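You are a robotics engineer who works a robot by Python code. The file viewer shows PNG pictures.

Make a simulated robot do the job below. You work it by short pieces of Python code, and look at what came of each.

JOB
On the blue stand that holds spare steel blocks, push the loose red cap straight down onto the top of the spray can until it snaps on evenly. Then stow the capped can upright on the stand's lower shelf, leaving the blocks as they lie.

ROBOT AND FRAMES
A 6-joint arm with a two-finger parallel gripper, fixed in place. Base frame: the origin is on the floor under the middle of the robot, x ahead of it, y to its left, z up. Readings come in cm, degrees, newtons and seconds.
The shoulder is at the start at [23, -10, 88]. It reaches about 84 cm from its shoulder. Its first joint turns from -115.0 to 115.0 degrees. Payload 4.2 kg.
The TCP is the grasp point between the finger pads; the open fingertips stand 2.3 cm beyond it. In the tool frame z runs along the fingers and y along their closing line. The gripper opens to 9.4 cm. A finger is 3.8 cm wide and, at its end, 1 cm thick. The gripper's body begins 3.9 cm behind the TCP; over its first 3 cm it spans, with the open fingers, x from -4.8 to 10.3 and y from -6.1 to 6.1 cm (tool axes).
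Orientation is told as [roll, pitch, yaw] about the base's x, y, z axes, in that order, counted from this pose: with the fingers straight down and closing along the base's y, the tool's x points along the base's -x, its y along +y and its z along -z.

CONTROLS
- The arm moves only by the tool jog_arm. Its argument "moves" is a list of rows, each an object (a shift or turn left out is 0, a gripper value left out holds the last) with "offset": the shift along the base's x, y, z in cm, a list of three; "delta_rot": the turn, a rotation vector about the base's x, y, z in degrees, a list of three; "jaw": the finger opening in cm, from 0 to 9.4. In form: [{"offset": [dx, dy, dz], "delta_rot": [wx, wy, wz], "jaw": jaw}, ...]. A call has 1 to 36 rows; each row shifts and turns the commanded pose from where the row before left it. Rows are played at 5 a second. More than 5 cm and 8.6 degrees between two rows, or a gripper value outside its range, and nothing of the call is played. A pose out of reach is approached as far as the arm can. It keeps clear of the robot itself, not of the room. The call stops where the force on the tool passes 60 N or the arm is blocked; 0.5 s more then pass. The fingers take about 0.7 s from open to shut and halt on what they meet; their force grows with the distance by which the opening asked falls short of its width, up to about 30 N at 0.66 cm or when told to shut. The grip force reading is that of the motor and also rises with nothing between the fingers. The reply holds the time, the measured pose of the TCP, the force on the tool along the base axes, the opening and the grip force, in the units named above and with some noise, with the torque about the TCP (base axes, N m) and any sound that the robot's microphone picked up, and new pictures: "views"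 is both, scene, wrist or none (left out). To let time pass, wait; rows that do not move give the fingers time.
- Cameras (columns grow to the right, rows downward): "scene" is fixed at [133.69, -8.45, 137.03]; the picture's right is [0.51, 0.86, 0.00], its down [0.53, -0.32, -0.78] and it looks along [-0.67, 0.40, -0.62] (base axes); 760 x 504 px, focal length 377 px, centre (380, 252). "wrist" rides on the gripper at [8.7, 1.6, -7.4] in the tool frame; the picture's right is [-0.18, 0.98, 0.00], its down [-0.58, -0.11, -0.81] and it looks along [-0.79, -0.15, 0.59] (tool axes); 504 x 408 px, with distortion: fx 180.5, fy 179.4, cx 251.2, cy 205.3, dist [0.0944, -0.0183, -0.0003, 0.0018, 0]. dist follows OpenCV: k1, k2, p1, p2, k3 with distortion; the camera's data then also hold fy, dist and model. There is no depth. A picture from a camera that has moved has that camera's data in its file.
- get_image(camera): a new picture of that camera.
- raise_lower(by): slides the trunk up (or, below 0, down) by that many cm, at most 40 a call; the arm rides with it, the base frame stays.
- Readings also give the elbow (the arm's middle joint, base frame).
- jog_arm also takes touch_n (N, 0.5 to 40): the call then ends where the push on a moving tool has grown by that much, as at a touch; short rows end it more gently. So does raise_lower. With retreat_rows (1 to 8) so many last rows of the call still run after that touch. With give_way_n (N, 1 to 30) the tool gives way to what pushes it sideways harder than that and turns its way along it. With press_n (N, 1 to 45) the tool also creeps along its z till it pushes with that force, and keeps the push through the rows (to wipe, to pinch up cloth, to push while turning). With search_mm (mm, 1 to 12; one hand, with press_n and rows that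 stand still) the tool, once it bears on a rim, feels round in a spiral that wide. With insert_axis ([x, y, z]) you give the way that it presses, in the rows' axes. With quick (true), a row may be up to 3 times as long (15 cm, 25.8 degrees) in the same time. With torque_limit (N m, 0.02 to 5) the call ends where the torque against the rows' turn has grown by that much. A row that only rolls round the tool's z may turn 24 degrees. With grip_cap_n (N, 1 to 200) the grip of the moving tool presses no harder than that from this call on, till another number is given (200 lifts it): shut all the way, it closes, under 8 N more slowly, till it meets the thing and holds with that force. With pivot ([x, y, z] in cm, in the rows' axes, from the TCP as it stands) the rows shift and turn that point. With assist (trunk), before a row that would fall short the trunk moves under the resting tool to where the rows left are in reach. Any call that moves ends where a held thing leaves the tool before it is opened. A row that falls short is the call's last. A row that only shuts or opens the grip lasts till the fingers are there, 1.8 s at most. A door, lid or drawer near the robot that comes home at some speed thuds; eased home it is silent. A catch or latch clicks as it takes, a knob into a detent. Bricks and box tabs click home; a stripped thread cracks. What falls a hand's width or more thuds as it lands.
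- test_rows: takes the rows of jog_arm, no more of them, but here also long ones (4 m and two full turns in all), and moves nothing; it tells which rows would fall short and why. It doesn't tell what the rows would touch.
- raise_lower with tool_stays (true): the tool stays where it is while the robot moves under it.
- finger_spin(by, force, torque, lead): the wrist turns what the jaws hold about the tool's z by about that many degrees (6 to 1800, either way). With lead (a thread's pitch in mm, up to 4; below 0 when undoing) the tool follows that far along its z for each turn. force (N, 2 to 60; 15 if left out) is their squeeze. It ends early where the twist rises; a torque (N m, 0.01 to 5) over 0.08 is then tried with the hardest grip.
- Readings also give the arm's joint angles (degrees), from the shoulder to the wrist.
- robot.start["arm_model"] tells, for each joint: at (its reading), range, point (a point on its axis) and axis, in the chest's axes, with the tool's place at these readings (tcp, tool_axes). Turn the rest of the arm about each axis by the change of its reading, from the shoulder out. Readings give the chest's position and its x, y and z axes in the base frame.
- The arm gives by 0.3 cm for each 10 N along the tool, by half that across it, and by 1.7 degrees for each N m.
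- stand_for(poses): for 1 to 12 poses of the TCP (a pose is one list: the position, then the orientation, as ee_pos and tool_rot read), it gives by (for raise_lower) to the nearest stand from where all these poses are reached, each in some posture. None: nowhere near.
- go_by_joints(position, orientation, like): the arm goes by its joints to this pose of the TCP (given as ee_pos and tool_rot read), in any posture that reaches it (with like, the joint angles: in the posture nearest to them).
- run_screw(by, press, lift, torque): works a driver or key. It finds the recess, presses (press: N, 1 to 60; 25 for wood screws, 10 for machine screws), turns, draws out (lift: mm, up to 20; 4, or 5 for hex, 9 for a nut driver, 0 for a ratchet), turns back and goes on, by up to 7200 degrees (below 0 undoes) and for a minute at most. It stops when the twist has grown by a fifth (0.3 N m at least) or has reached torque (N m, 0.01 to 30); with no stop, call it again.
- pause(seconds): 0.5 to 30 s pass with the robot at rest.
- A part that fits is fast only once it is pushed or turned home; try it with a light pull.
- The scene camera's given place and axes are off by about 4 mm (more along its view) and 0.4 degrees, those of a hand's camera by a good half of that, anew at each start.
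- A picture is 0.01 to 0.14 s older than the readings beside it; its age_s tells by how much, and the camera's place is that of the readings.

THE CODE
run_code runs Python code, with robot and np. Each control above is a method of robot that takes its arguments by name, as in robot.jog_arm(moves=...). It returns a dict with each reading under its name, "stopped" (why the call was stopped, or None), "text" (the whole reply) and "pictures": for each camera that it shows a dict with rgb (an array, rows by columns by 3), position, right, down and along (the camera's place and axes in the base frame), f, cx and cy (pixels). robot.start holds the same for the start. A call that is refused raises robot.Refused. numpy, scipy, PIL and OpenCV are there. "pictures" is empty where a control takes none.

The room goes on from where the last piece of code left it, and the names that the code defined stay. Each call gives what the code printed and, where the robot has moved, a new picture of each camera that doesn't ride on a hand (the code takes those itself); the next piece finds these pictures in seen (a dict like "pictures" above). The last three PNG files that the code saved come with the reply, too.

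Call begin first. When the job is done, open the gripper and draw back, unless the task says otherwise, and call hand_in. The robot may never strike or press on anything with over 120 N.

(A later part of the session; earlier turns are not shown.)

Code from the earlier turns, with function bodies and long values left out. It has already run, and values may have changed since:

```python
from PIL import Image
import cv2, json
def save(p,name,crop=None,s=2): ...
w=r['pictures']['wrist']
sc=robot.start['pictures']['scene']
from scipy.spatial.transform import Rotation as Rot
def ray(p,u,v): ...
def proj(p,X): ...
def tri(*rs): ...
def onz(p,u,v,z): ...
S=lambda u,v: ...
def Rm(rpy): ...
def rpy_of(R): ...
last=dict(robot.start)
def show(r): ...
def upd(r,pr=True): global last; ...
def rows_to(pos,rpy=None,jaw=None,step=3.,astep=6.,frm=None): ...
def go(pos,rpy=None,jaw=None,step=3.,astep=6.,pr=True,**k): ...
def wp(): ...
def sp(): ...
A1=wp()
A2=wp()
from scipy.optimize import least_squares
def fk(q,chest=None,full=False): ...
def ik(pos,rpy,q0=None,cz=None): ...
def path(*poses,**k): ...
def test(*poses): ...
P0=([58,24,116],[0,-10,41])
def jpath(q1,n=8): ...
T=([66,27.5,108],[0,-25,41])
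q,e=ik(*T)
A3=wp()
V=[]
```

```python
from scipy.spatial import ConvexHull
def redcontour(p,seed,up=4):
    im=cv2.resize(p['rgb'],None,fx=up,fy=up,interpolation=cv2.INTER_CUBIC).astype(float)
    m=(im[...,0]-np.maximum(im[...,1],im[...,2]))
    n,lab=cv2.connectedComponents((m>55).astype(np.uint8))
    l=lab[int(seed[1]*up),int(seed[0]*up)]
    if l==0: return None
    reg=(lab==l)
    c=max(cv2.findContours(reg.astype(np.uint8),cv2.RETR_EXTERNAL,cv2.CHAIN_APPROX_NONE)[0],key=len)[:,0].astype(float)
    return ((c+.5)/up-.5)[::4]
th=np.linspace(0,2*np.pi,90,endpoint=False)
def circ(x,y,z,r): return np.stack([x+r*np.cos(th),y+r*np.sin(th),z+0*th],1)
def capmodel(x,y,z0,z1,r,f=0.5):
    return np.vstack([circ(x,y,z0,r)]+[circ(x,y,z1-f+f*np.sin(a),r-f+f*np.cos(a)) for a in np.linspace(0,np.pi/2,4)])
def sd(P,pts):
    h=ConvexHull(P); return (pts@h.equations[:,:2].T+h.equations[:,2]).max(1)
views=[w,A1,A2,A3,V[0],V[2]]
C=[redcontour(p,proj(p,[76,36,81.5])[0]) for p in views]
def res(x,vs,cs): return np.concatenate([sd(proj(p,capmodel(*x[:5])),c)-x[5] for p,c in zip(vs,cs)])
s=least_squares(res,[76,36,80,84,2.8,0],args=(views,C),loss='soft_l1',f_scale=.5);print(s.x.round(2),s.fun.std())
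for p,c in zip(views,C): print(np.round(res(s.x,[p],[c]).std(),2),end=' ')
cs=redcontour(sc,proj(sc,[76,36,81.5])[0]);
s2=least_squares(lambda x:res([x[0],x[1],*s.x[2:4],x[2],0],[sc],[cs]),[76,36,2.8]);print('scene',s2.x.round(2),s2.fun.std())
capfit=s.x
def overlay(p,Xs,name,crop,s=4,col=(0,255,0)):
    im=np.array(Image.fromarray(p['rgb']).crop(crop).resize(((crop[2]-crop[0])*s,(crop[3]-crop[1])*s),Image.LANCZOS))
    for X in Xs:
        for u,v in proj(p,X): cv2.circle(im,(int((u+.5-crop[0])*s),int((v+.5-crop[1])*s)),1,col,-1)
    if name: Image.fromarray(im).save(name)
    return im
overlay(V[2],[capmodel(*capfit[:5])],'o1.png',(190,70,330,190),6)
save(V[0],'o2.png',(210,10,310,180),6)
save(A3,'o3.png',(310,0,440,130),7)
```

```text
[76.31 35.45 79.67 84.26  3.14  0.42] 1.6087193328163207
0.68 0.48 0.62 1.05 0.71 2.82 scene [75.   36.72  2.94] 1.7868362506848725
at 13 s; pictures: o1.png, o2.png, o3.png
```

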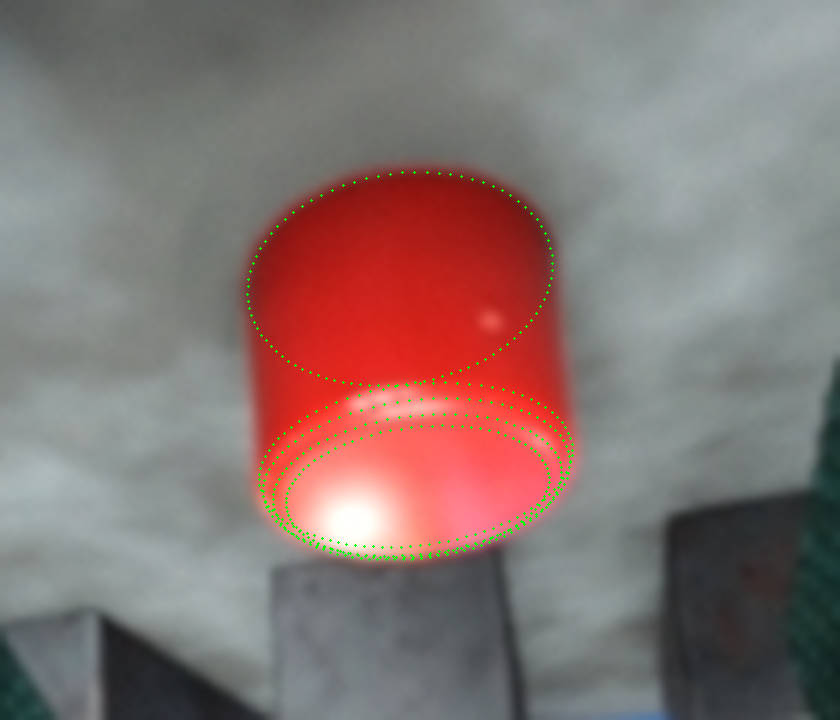

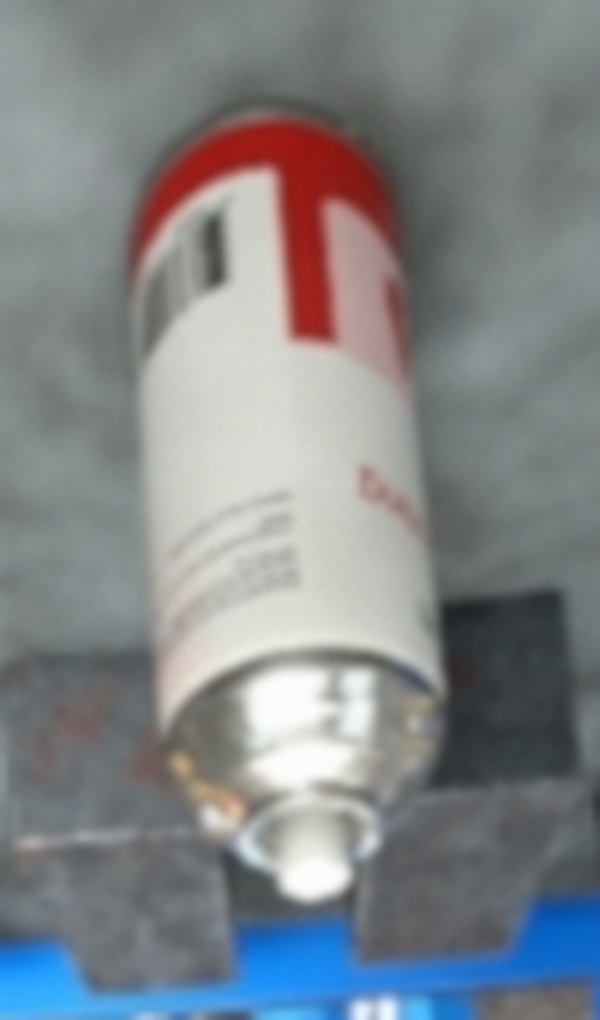

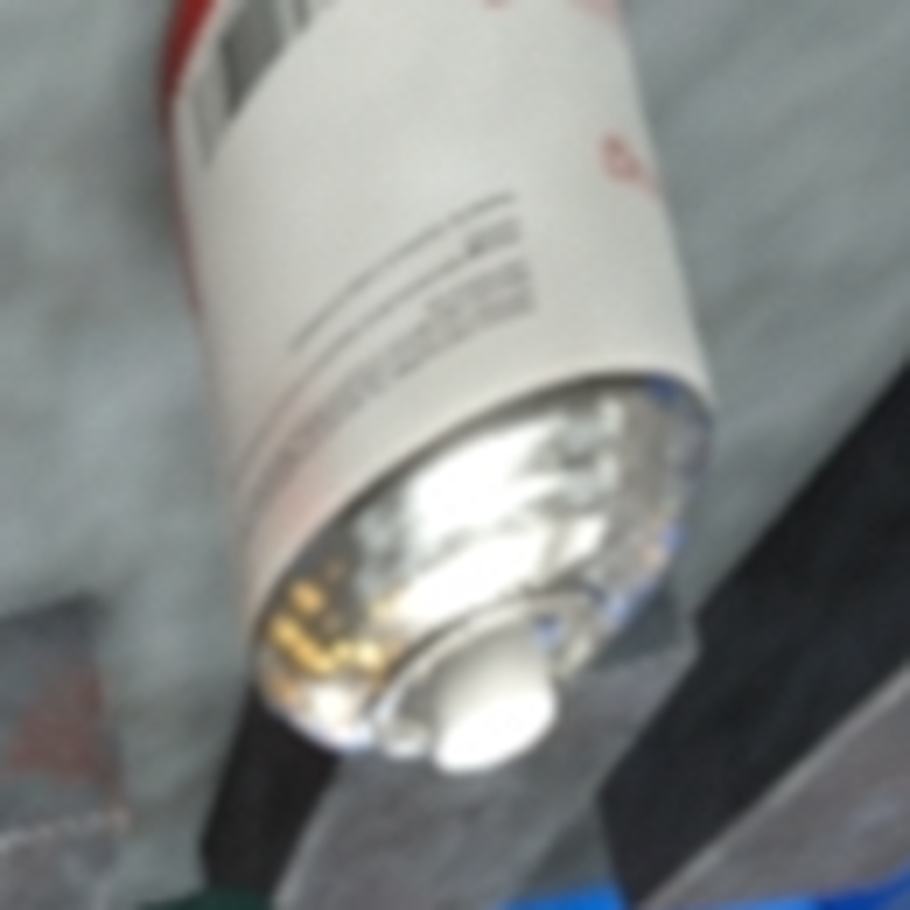

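```python
def U(pts,c,s): return np.array(pts,float)/s+np.array(c)-.5
obs=[(V[0],U([(165,735),(195,700),(250,665),(320,650),(390,660),(440,695)],(210,10),6),U([(135,300),(145,480),(160,680),(408,300),(425,480),(443,660)],(210,10),6)),
(A3,U([(255,640),(290,580),(380,490),(480,420),(560,385),(640,372),(700,395)],(310,0),7),U([(205,320),(235,500),(625,20),(670,210),(705,380)],(310,0),7)),
(V[1],U([(425,632),(490,615),(565,615)],(100,0),3),U([(405,400),(418,600),(548,400),(570,600)],(100,0),3))]
def rcan(x):
    out=[]
    for p,top,sil in obs:
        out+=list(sd(proj(p,circ(x[0],x[1],x[2],x[3])),top))
        for u,v in sil:
            o,d=ray(p,u,v); d2=d[:2]/np.linalg.norm(d[:2]); e=x[:2]-o[:2]
            out.append((abs(d2[0]*e[1]-d2[1]*e[0])-x[3])*7)
    return np.array(out)
s=least_squares(rcan,[65.3,46.5,92,3.1]);print(s.x.round(2),s.fun.round(1));canfit=s.x
print('nozzle',tri(ray(V[0],*U([(312,880)],(210,10),6)[0]),ray(A3,*U([(497,725)],(310,0),7)[0]),ray(w,799.5/2,291/2)))
def canm(x): return [circ(x[0],x[1],79.7,x[3]),circ(*x),circ(x[0],x[1],96,.7)]
ims=[overlay(p,canm(canfit),None,c,4) for p,c in [(V[0],(210,10,330,190)),(V[1],(210,60,330,240)),(w,(320,30,440,210))]]
Image.fromarray(np.hstack(ims)).save('o1.png')
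overlay(sc,canm(canfit)+[capmodel(*capfit[:5])],'o2.png',(385,150,465,270),8)
```

```text
[65.09 46.38 92.4   3.18] [ 1.1  0.   0.3  0.4  0.  -0.   0.5  0.9  0.7  0.6  0.4  0.2 -0.4 -1.3
 -1.5 -0.7 -0.3 -0.3 -0.4 -1.  -1.1  0.6  0.5  0.1  0.9  1.1  0.7  0.4
  0.9 -0.2 -1. ]
nozzle (array([64.8 , 45.84, 95.88]), [0.07, 0.1, 0.17])
at 13 s; pictures: o1.png, o2.png
```

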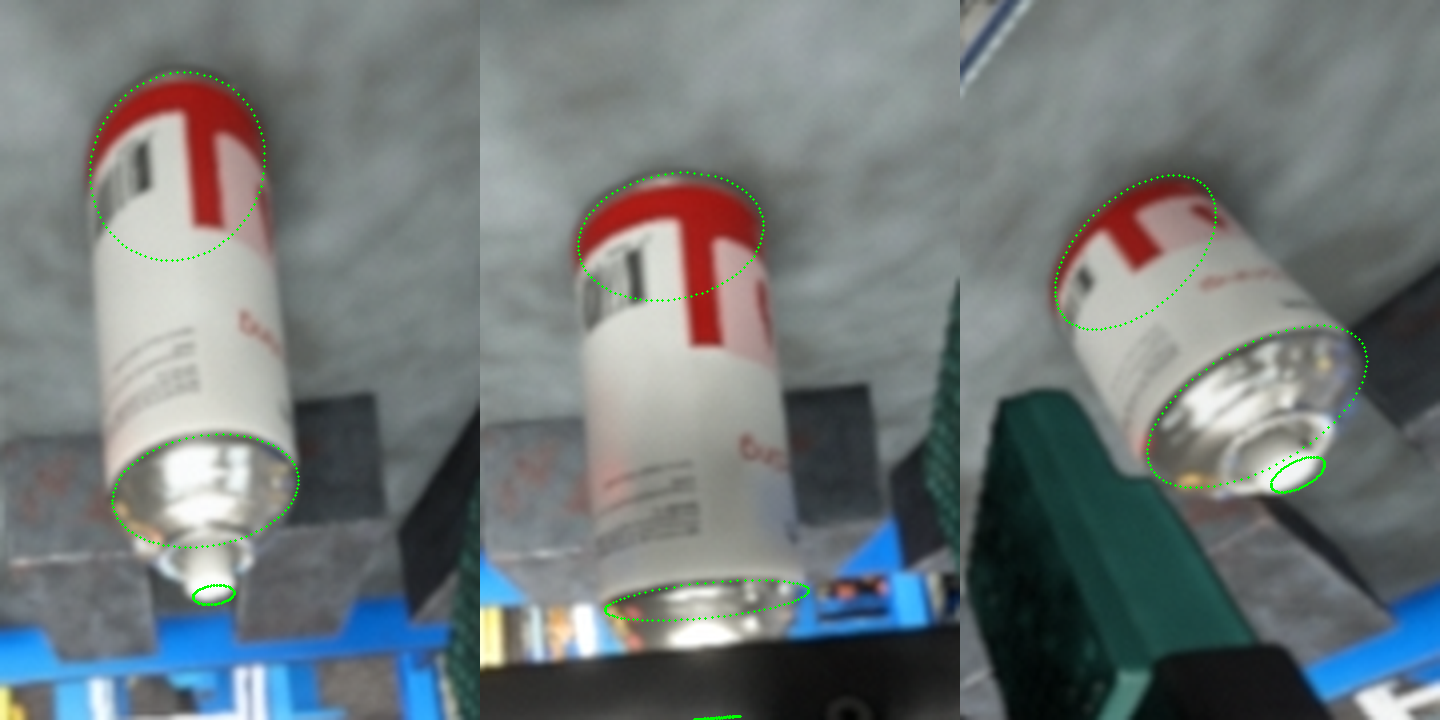

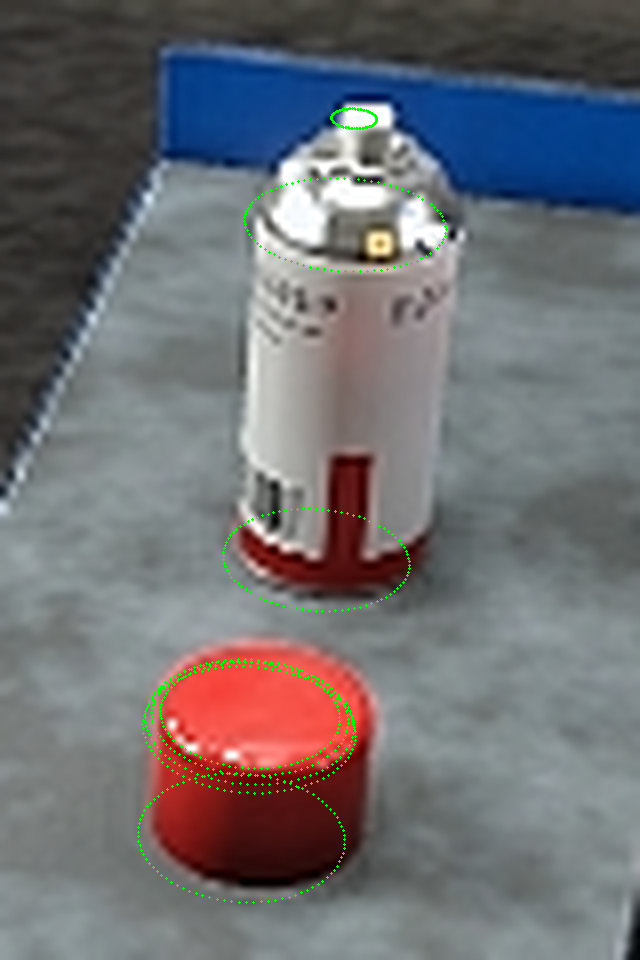

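```python
def settle(pos,rpy,n=2,**k):
    for i in range(n):
        r=upd(robot.pause(seconds=0.5),False)
        if np.linalg.norm(np.array(r['ee_pos'])-pos)<0.06: break
        go(pos,rpy,pr=False,**k)
    upd(robot.pause(seconds=0.5))
go([76.3,35.45,92],[0,-25,41],pr=False)
go([76.3,35.45,88],[0,-25,41],step=2)
upd(robot.pause(seconds=0.5))
B1=wp()
overlay(B1,[capmodel(*capfit[:5])],'o1.png',(130,20,400,230),4)
```

```text
{'time_s': 14.9, 'ee_pos': [76.36, 35.44, 88.0], 'tool_rot': [0.0, -25.3, 40.9], 'wrist_force': [0.1, 0.1, 0.5], 'torque': [-0.02, -0.01, 0.0], 'opening': 9.4, 'grip_force': 0.1, 'joint angles': [-40.2, 66.3, 0.0, 52.5, -0.4, 35.9, -0.5], 'elbow': [48.76, 11.55, 115.78], 'stopped': None}
{'time_s': 15.4, 'ee_pos': [76.42, 35.41, 87.89], 'tool_rot': [0.0, -25.3, 40.9], 'wrist_force': [0.7, 0.8, 0.3], 'torque': [0.03, 0.04, 0.0], 'opening': 9.4, 'grip_force': 0.1, 'joint angles': [-40.2, 66.4, 0.0, 52.4, -0.4, 35.9, -0.5], 'elbow': [48.76, 11.55, 115.78], 'stopped': None}
at 15 s; pictures: scene, o1.png
```

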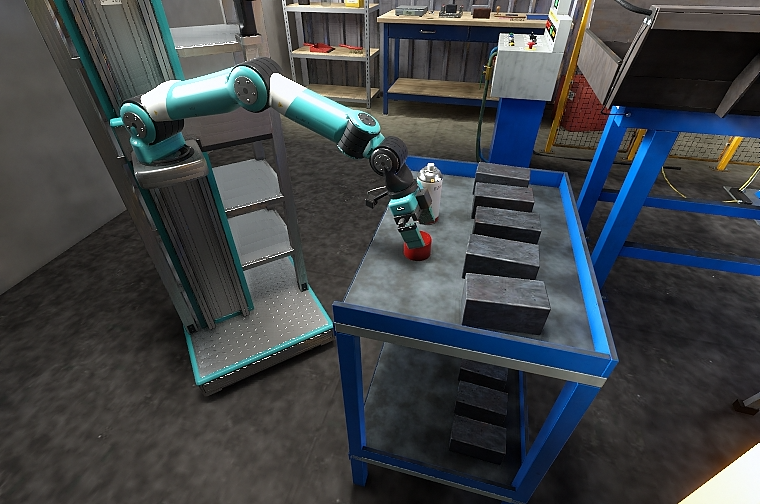

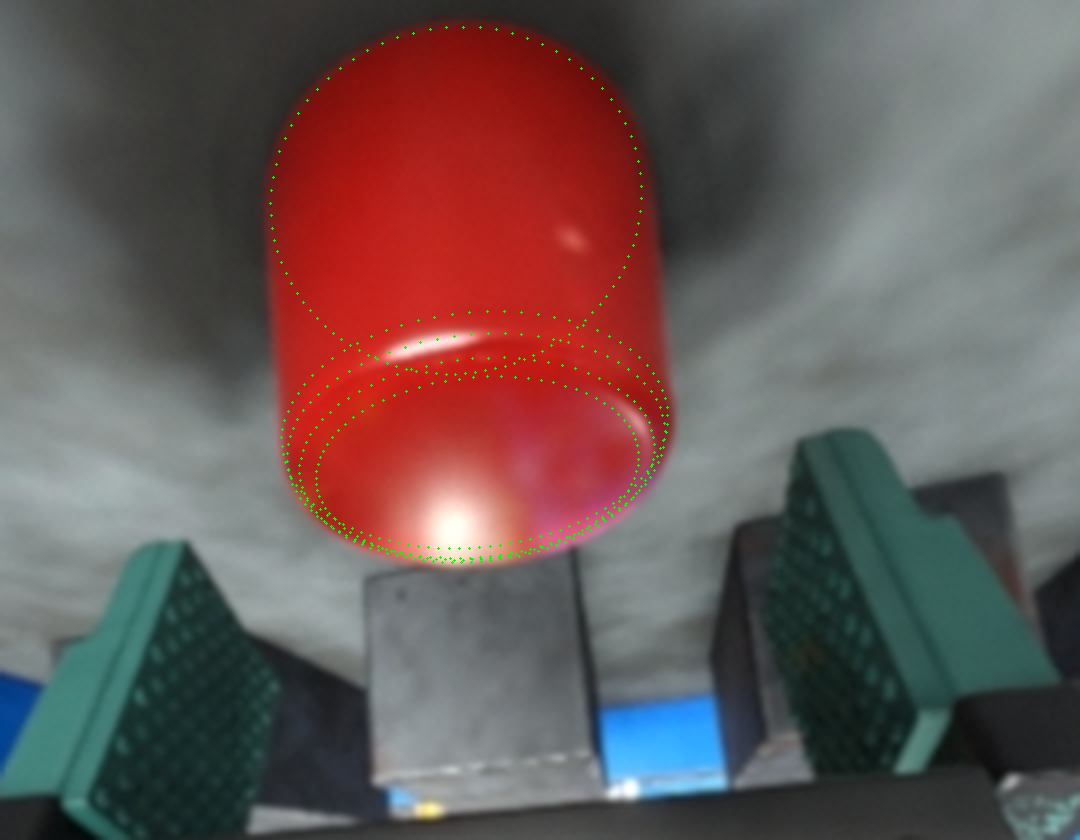

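```python
def hullc(c,tol=0.4):
    return c[sd(c,c)>-tol]
views=[w,A1,A2,A3,V[0],V[2],B1]
C=[hullc(redcontour(p,proj(p,[76.3,35.45,81.])[0])) for p in views]
s=least_squares(res,capfit,args=(views,C),loss='soft_l1',f_scale=.5);print(s.x.round(2),s.fun.std());capfit=s.x
go([capfit[0],capfit[1],83.6],[0,-25,41],step=1.5,touch_n=6)
upd(robot.pause(seconds=0.5))
B2=wp()
overlay(B2,[capmodel(*capfit[:5])],'o1.png',(130,50,400,260),4)
save(sp(),'s.png',(350,150,480,280),7)
```

```text
[76.29 35.45 79.71 84.29  3.18  0.22] 0.6349140376164463
{'time_s': 17.5, 'ee_pos': [75.91, 35.33, 83.57], 'tool_rot': [-0.2, -24.7, 41.2], 'wrist_force': [0.2, -0.4, -0.2], 'torque': [-0.04, -0.02, 0.04], 'opening': 9.4, 'grip_force': 0.1, 'joint angles': [-40.6, 70.4, 0.0, 52.2, 0.0, 32.5, -0.4], 'elbow': [48.92, 12.49, 113.5], 'stopped': None}
{'time_s': 18.0, 'ee_pos': [75.91, 35.31, 83.56], 'tool_rot': [-0.2, -24.7, 41.2], 'wrist_force': [0.7, 1.2, 0.8], 'torque': [0.0, -0.01, 0.01], 'opening': 9.4, 'grip_force': 0.0, 'joint angles': [-40.6, 70.4, 0.0, 52.3, 0.0, 32.5, -0.4], 'elbow': [48.92, 12.49, 113.5], 'stopped': None}
at 18 s; pictures: scene, o1.png, s.png
```

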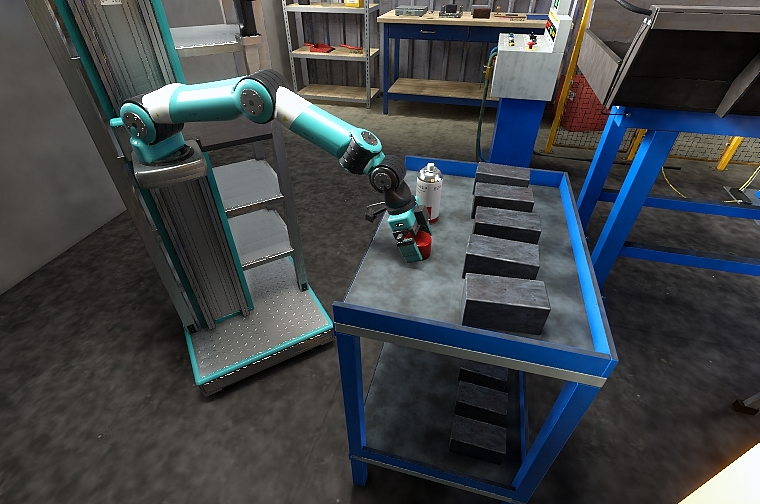

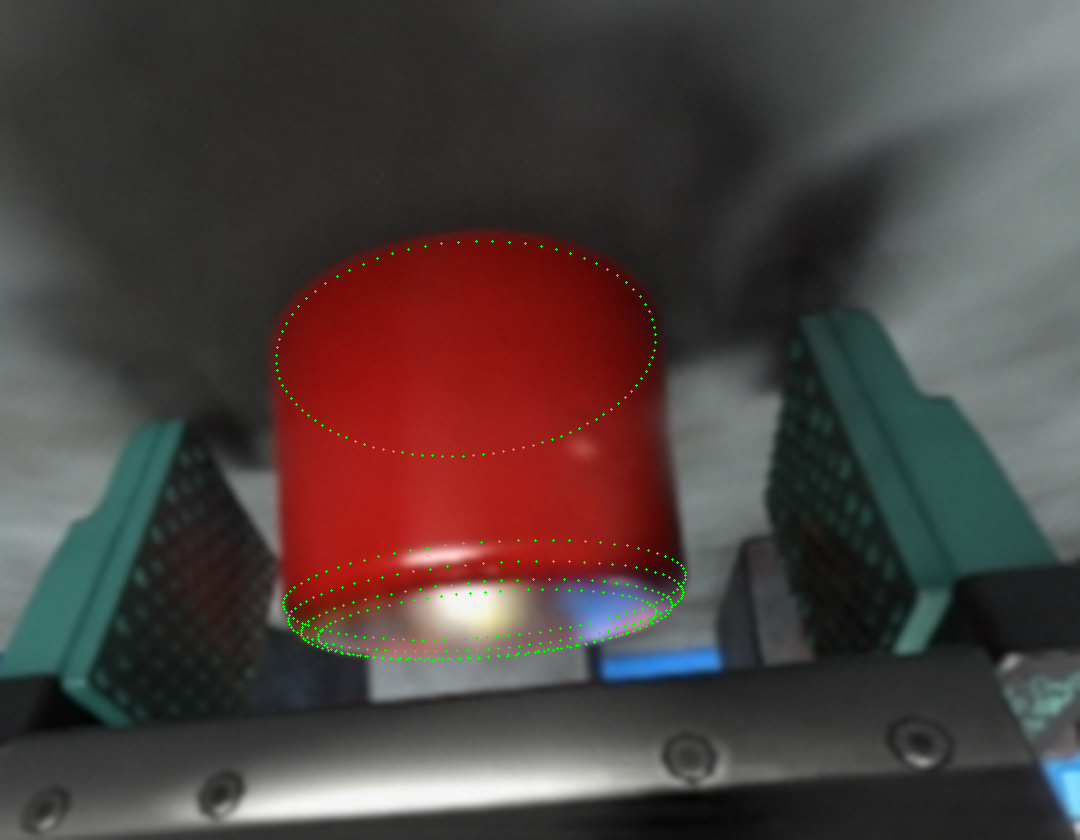

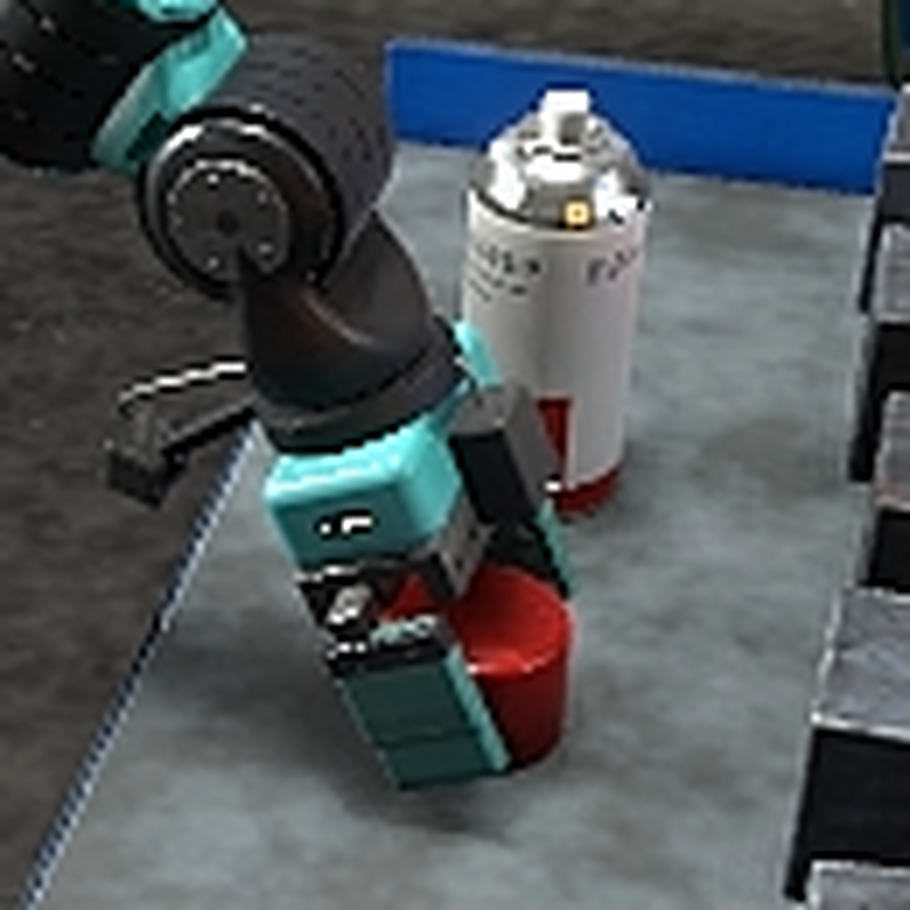

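```python
go([76.25,35.42,83.6],None,touch_n=6)
upd(robot.pause(seconds=0.5))
```

```text
{'time_s': 18.6, 'ee_pos': [76.3, 35.51, 83.52], 'tool_rot': [-0.2, -24.7, 41.2], 'wrist_force': [0.8, -0.2, -0.8], 'torque': [0.01, 0.01, 0.01], 'opening': 9.4, 'grip_force': 0.0, 'joint angles': [-40.4, 71.3, 0.0, 50.2, -0.1, 33.7, -0.6], 'elbow': [49.31, 12.23, 112.78], 'stopped': None}
{'time_s': 19.1, 'ee_pos': [76.29, 35.5, 83.51], 'tool_rot': [-0.2, -24.7, 41.2], 'wrist_force': [0.5, 0.3, 0.6], 'torque': [-0.03, 0.02, -0.04], 'opening': 9.4, 'grip_force': 0.0, 'joint angles': [-40.4, 71.3, 0.0, 50.3, -0.1, 33.6, -0.6], 'elbow': [49.31, 12.23, 112.78], 'stopped': None}
at 19 s; pictures: scene
```

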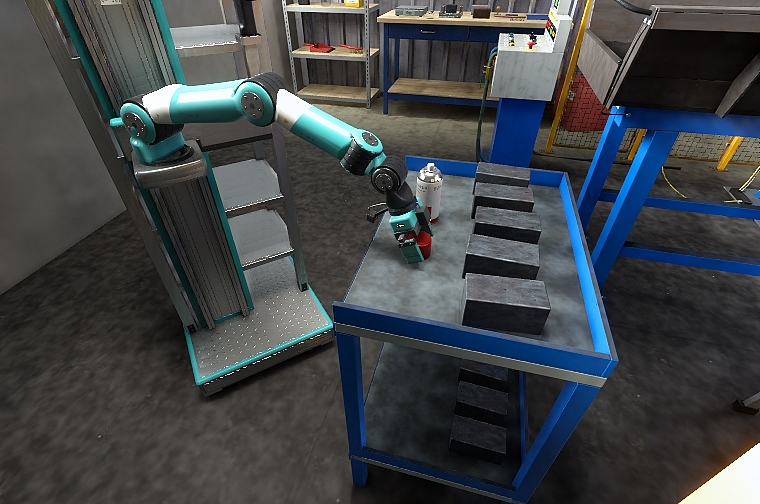

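```python
B3=wp()
upd(robot.jog_arm(moves=[{'jaw':7.2}]),False)
upd(robot.jog_arm(moves=[{'jaw':0},{},{}],grip_cap_n=10))
upd(robot.jog_arm(moves=[{'jaw':0},{},{}],grip_cap_n=200))
upd(robot.pause(seconds=0.5))
G=dict(last)
B4=wp()
a=overlay(B3,[capmodel(*capfit[:5])],None,(160,80,360,240),4)
b=overlay(B4,[capmodel(*capfit[:5])],None,(160,80,360,240),4)
Image.fromarray(np.hstack([a,b])).save('o1.png')
```

```text
{'time_s': 21.1, 'ee_pos': [76.31, 35.51, 83.47], 'tool_rot': [-0.2, -24.7, 41.2], 'wrist_force': [-0.9, -0.7, 0.4], 'torque': [0.0, -0.01, -0.02], 'opening': 6.55, 'grip_force': 9.3, 'joint angles': [-40.4, 71.4, 0.0, 50.1, -0.1, 33.7, -0.6], 'elbow': [49.31, 12.23, 112.78], 'stopped': None}
{'time_s': 21.7, 'ee_pos': [76.31, 35.51, 83.47], 'tool_rot': [-0.2, -24.7, 41.2], 'wrist_force': [1.4, 0.4, 0.3], 'torque': [0.01, 0.03, 0.01], 'opening': 6.48, 'grip_force': 28.9, 'joint angles': [-40.4, 71.4, 0.0, 50.1, -0.1, 33.7, -0.6], 'elbow': [49.31, 12.23, 112.78], 'stopped': None}
{'time_s': 22.2, 'ee_pos': [76.31, 35.51, 83.47], 'tool_rot': [-0.2, -24.7, 41.2], 'wrist_force': [-0.4, -0.3, -0.2], 'torque': [0.01, -0.01, 0.03], 'opening': 6.48, 'grip_force': 28.6, 'joint angles': [-40.4, 71.4, 0.0, 50.1, -0.1, 33.7, -0.6], 'elbow': [49.31, 12.23, 112.78], 'stopped': None}
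at 22 s; pictures: scene, o1.png
```

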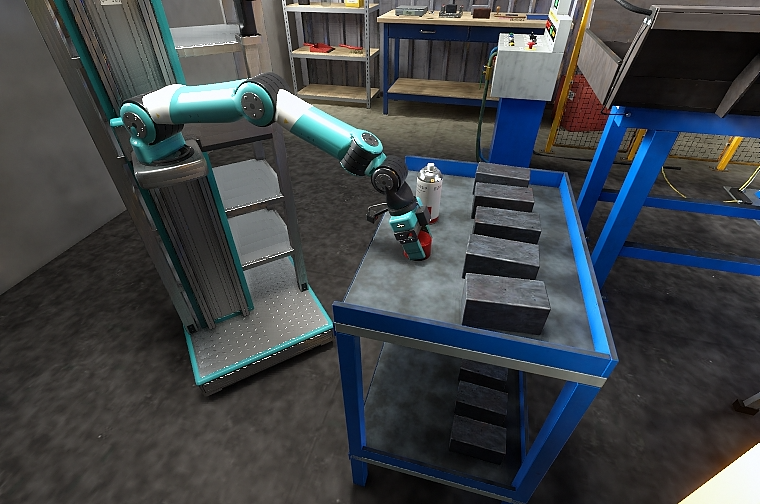

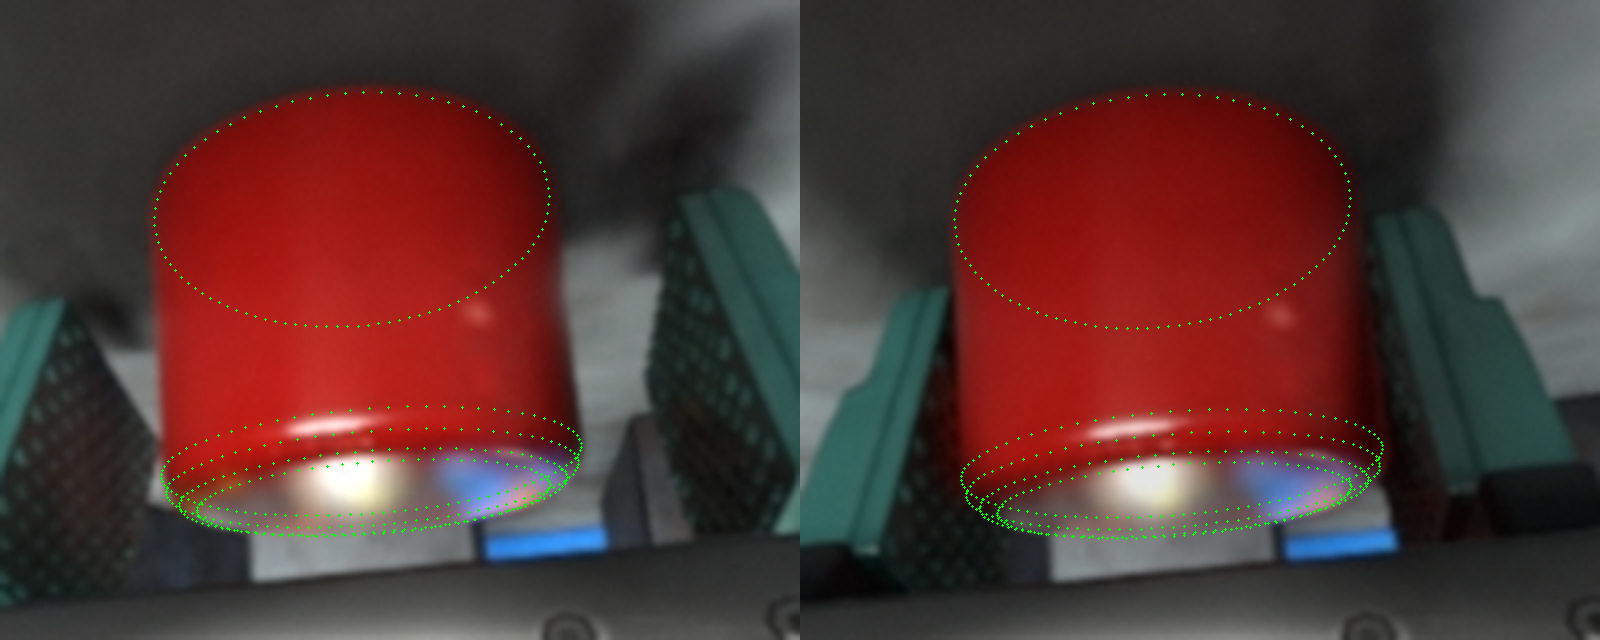

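```python
s=least_squares(lambda x:res([*x[:4],3.29,x[4]],views,C),[*capfit[:4],0],loss='soft_l1',f_scale=.5);print(s.x.round(2),s.fun.std())
go([76.3,35.5,88],None,step=1.5)
go([73,33,103.5],None,pr=False)
go([60,39.5,103.5],[-0.2,-24.7,53])
upd(robot.pause(seconds=0.5))
D1=wp()
overlay(D1,canm(canfit),'o1.png',(130,0,400,230),4)
```

```text
[76.45 35.55 79.56 84.19 -0.39] 0.693348326960639
{'time_s': 23.4, 'ee_pos': [76.54, 35.31, 88.22], 'tool_rot': [-0.2, -24.7, 41.2], 'wrist_force': [1.0, -1.3, -0.3], 'torque': [-0.01, 0.02, 0.01], 'opening': 6.48, 'grip_force': 28.2, 'joint angles': [-40.3, 66.9, 0.0, 50.7, -0.2, 37.6, -0.6], 'elbow': [48.49, 11.59, 115.37], 'stopped': None}
{'time_s': 26.5, 'ee_pos': [60.11, 39.78, 103.44], 'tool_rot': [-0.1, -24.2, 52.9], 'wrist_force': [0.1, -0.6, -0.7], 'torque': [0.01, 0.03, 0.0], 'opening': 6.4, 'grip_force': 29.3, 'joint angles': [-53.5, 39.9, 0.0, 75.6, 0.4, 40.4, 0.3], 'elbow': [38.25, 10.39, 129.3], 'stopped': None}
{'time_s': 27.0, 'ee_pos': [60.14, 39.77, 103.44], 'tool_rot': [0.0, -24.2, 52.9], 'wrist_force': [-0.6, 0.2, 0.1], 'torque': [-0.01, 0.0, -0.02], 'opening': 6.4, 'grip_force': 29.7, 'joint angles': [-53.4, 39.9, 0.0, 75.5, 0.3, 40.4, 0.3], 'elbow': [38.25, 10.39, 129.3], 'stopped': None}
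at 27 s; pictures: scene, o1.png
```

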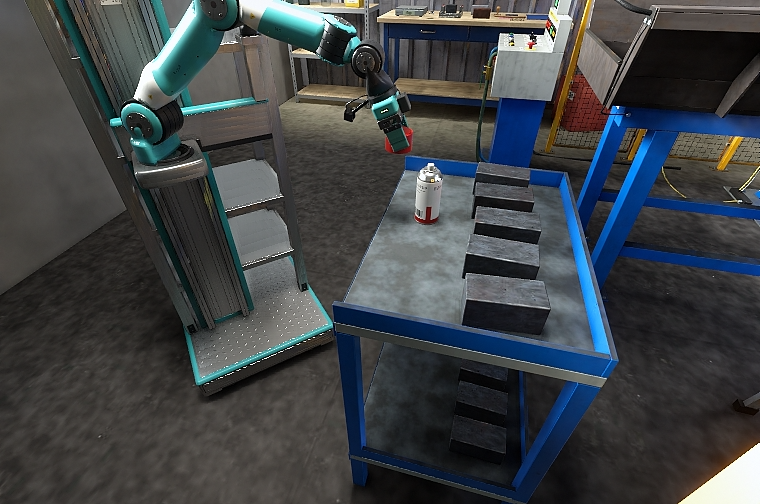

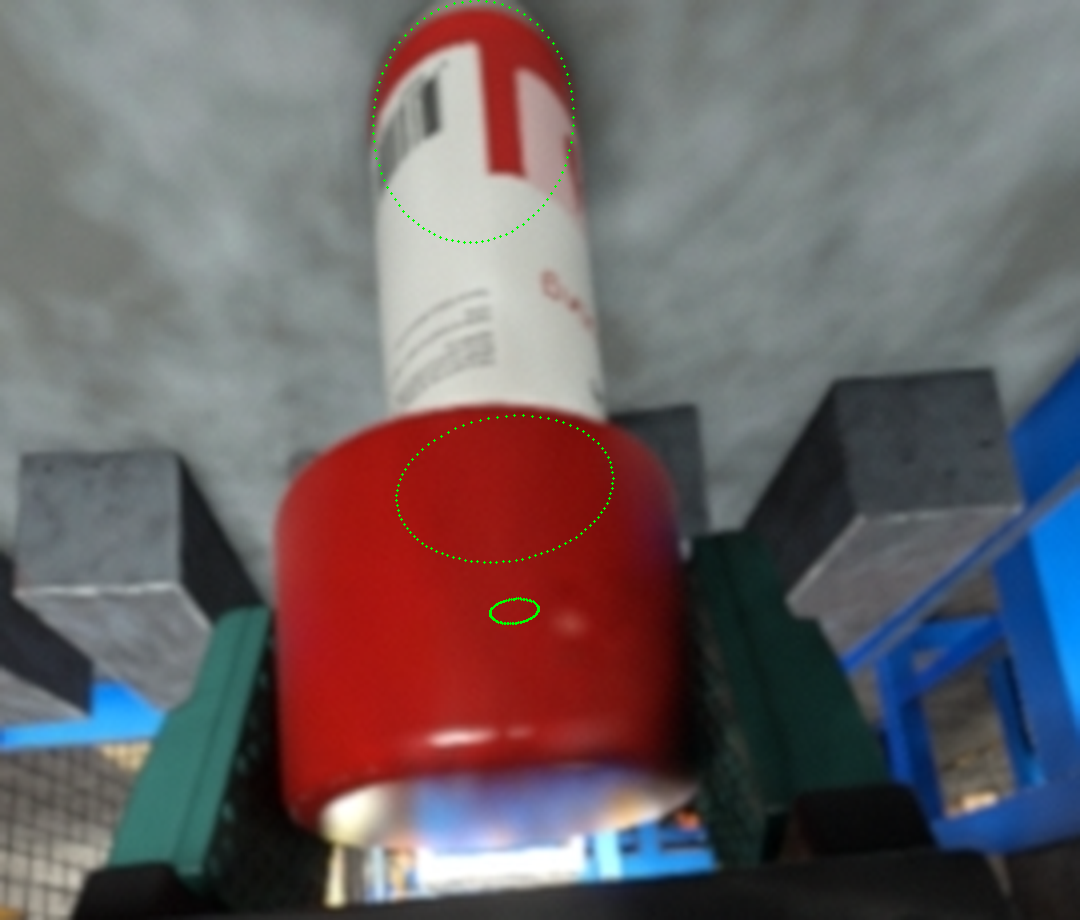

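```python
Rg=Rm(G['tool_rot']);pg=np.array(G['ee_pos'])
def held(X,r=None):
    r=r or last
    return (X-pg)@Rg@Rm(r['tool_rot']).T+np.array(r['ee_pos'])
capG=capmodel(76.40,35.55,79.6,84.2,3.28)
go([65.1,46.4,102],[-0.2,-24.7,53],step=2)
upd(robot.pause(seconds=0.5))
D2=wp(); S2=sp(); rD2=dict(last)
overlay(D2,canm(canfit)+[held(capG)],'o1.png',(130,0,400,230),4)
overlay(S2,canm(canfit)+[held(capG)],'o2.png',(390,120,470,230),9)
Image.fromarray(np.hstack([overlay(B4,[capG],None,(160,80,360,240),4),overlay(D2,[held(capG)],None,(160,80,360,240),4)])).save('o3.png')
```

```text
{'time_s': 28.3, 'ee_pos': [65.03, 46.43, 101.98], 'tool_rot': [-0.5, -25.1, 53.1], 'wrist_force': [0.5, -0.1, -1.5], 'torque': [-0.02, -0.02, -0.02], 'opening': 6.4, 'grip_force': 29.8, 'joint angles': [-53.7, 58.4, 0.0, 42.5, 1.2, 54.0, -0.5], 'elbow': [41.63, 15.34, 120.1], 'stopped': None}
{'time_s': 28.8, 'ee_pos': [65.03, 46.44, 101.94], 'tool_rot': [-0.5, -25.1, 53.1], 'wrist_force': [0.2, -0.5, -0.3], 'torque': [-0.03, 0.01, -0.01], 'opening': 6.4, 'grip_force': 29.7, 'joint angles': [-53.7, 58.4, 0.0, 42.6, 1.2, 53.9, -0.4], 'elbow': [41.63, 15.34, 120.1], 'stopped': None}
at 29 s; pictures: scene, o1.png, o2.png, o3.png
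```

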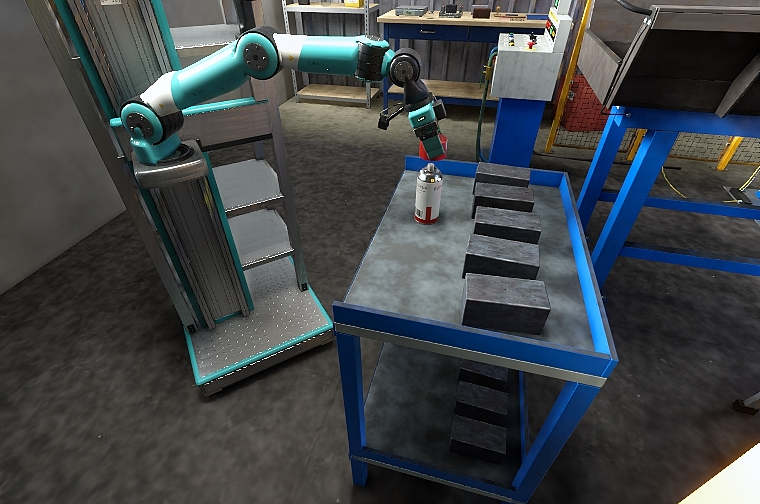

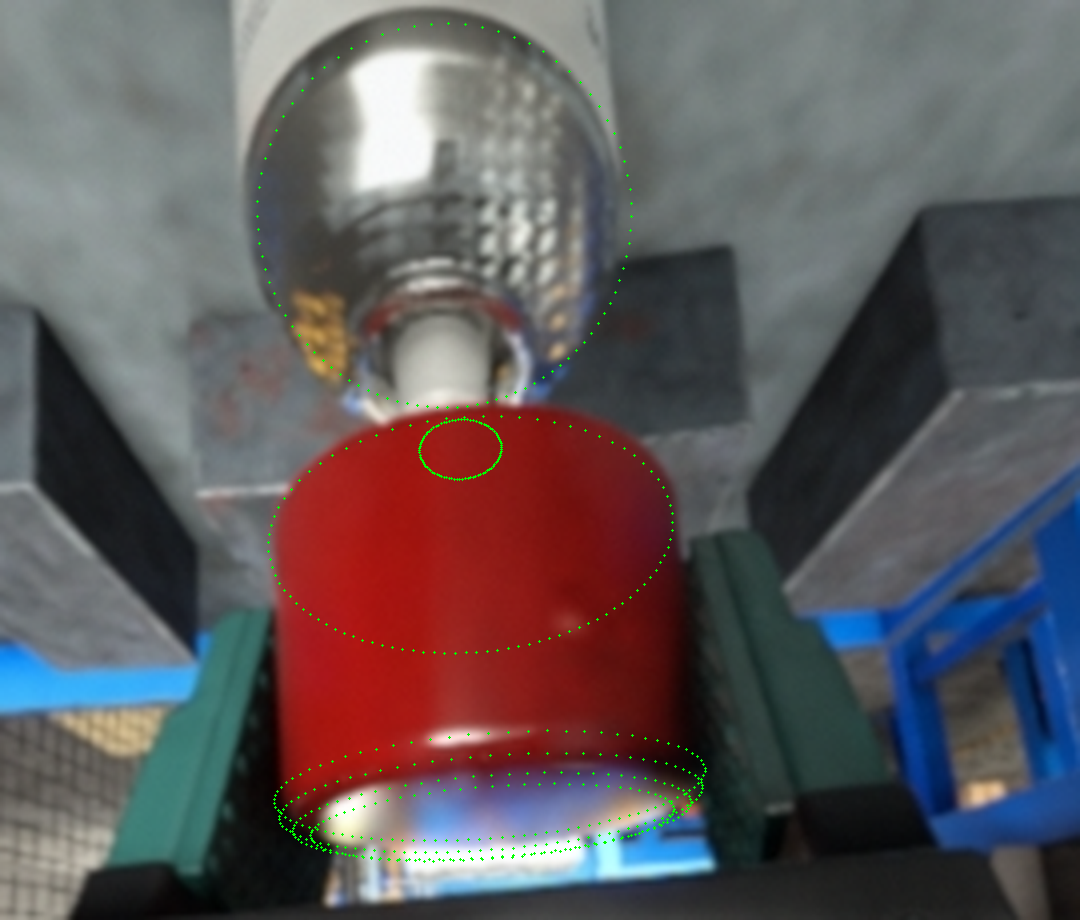

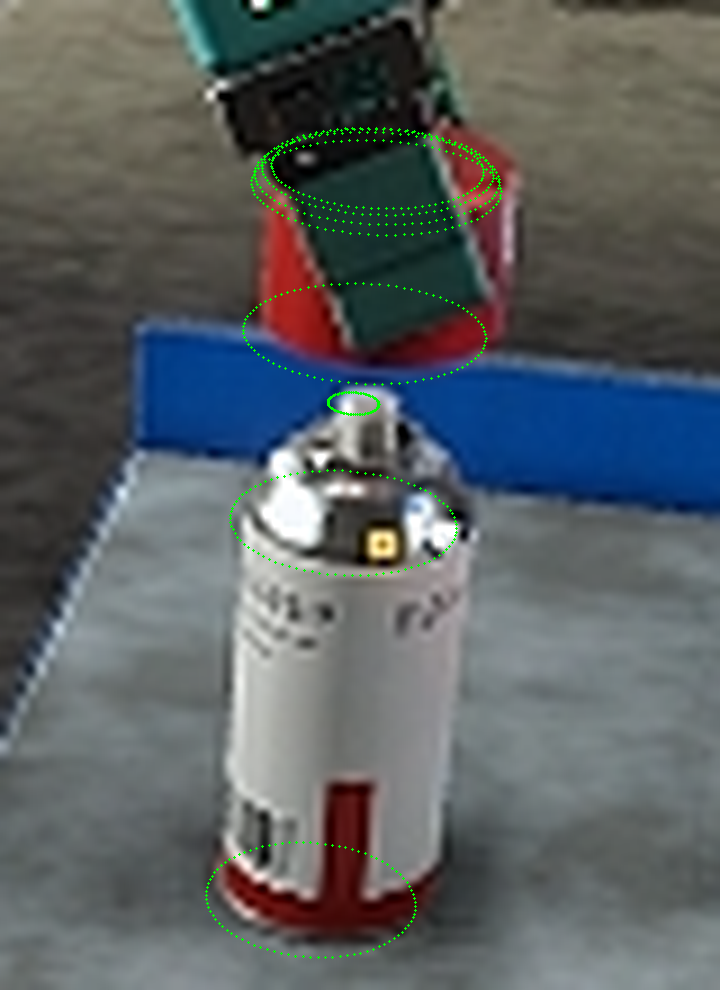

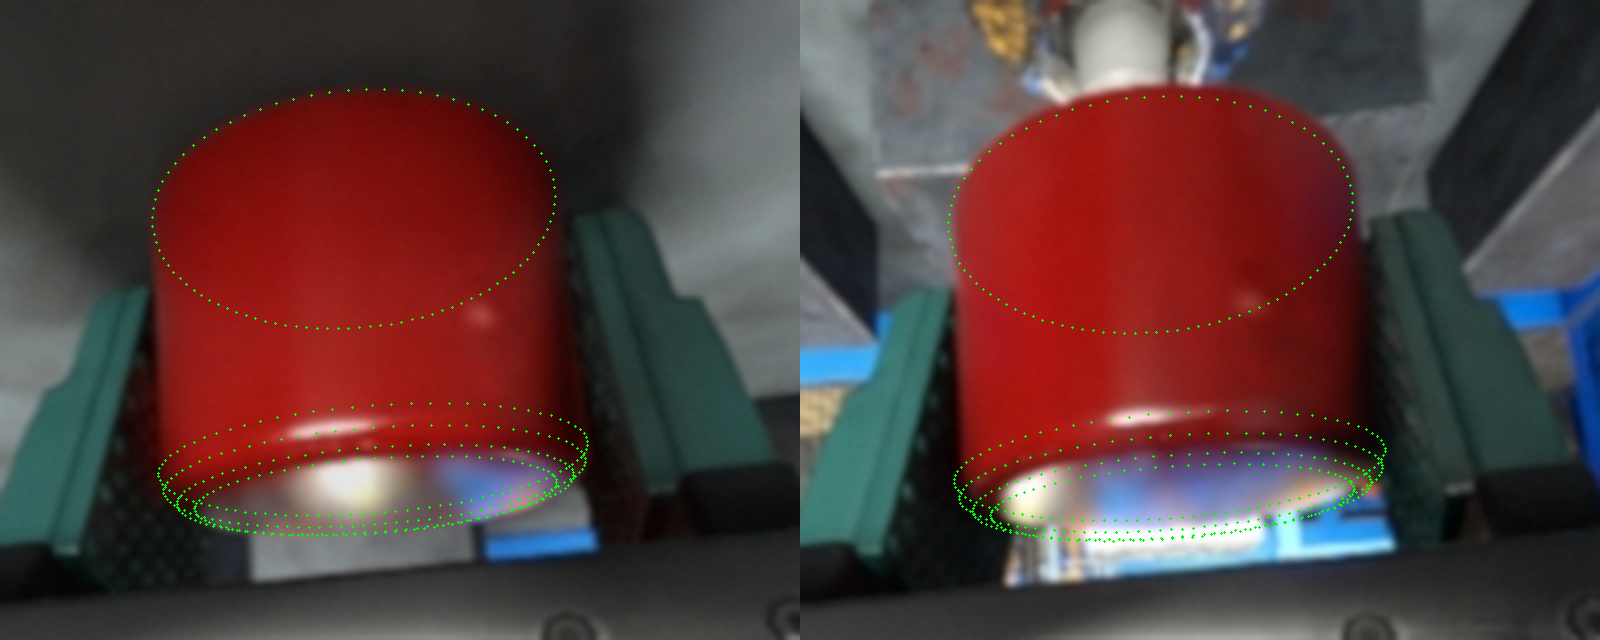

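```python
def wavg(n=4):
    rs=[robot.get_image(camera='wrist') for _ in range(n)]
    ps=[r['pictures']['wrist'] for r in rs]
    p=dict(ps[0]); p['rgb']=np.mean([q['rgb'] for q in ps],0).astype(np.uint8)
    for k in ('position','right','down','along'): p[k]=np.mean([q[k] for q in ps],0)
    p['all']=ps; return p
def savg(n=4):
    ps=[sp() for _ in range(n)]
    p=dict(ps[0]); p['rgb']=np.mean([q['rgb'] for q in ps],0).astype(np.uint8); return p
def camrel(p,r):
    R=Rm(r['tool_rot']); return ((p['position']-r['ee_pos'])@R).round(2),(p['along']@R).round(4),(p['right']@R).round(4)
print(camrel(B4,G));print(camrel(D2,rD2))
go([65.05,46.15,98.8],[-0.2,-24.7,53],step=1,touch_n=3)
upd(robot.pause(seconds=1))
D3=wavg(); S3=savg(); rD3=dict(upd(robot.pause(seconds=0.5)))
for q in D3['all']: print(camrel(q,rD3))
overlay(D3,canm(canfit)+[held(capG)],'o1.png',(160,20,360,230),5)
overlay(S3,[],'o2.png',(400,135,460,205),14)
```

```text
(array([ 8.72,  1.57, -7.38]), array([-0.7922, -0.1512,  0.5912]), array([-0.1861,  0.9825,  0.0019]))
(array([ 8.74,  1.59, -7.28]), array([-0.7923, -0.1483,  0.592 ]), array([-1.836e-01,  9.830e-01,  5.000e-04]))
{'time_s': 30.6, 'ee_pos': [64.98, 46.46, 98.71], 'tool_rot': [0.0, -24.7, 52.9], 'wrist_force': [0.1, -0.2, 0.7], 'torque': [0.01, 0.01, -0.02], 'opening': 6.4, 'grip_force': 30.5, 'joint angles': [-53.4, 59.6, 0.0, 45.8, 0.3, 50.0, 0.2], 'elbow': [41.95, 15.55, 119.45], 'stopped': None}
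{'time_s': 31.6, 'ee_pos': [64.97, 46.45, 98.71], 'tool_rot': [0.0, -24.7, 52.9], 'wrist_force': [0.8, -0.3, 0.1], 'torque': [0.0, 0.04, 0.01], 'opening': 6.4, 'grip_force': 30.4, 'joint angles': [-53.4, 59.6, 0.0, 45.8, 0.3, 50.0, 0.2], 'elbow': [42.19, 16.05, 119.21], 'stopped': None}
{'time_s': 32.1, 'ee_pos': [64.97, 46.45, 98.71], 'tool_rot': [0.0, -24.7, 52.9], 'wrist_force': [0.7, 0.2, 0.1], 'torque': [-0.02, -0.01, 0.03], 'opening': 6.4, 'grip_force': 29.8, 'joint angles': [-53.4, 59.6, 0.0, 45.8, 0.3, 50.0, 0.2], 'elbow': [42.19, 16.05, 119.21], 'stopped': None}
(array([ 8.72,  1.47, -7.44]), array([-0.7915, -0.1479,  0.5932]), array([-1.835e-01,  9.831e-01,  3.000e-04]))
(array([ 8.72,  1.47, -7.44]), array([-0.7915, -0.1479,  0.5932]), array([-1.835e-01,  9.831e-01,  3.000e-04]))
(array([ 8.72,  1.47, -7.44]), array([-0.7915, -0.1479,  0.5932]), array([-1.835e-01,  9.831e-01,  3.000e-04]))
(array([ 8.72,  1.47, -7.44]), array([-0.7915, -0.1479,  0.5932]), array([-1.835e-01,  9.831e-01,  3.000e-04]))
at 32 s; pictures: scene, o1.png, o2.png
```

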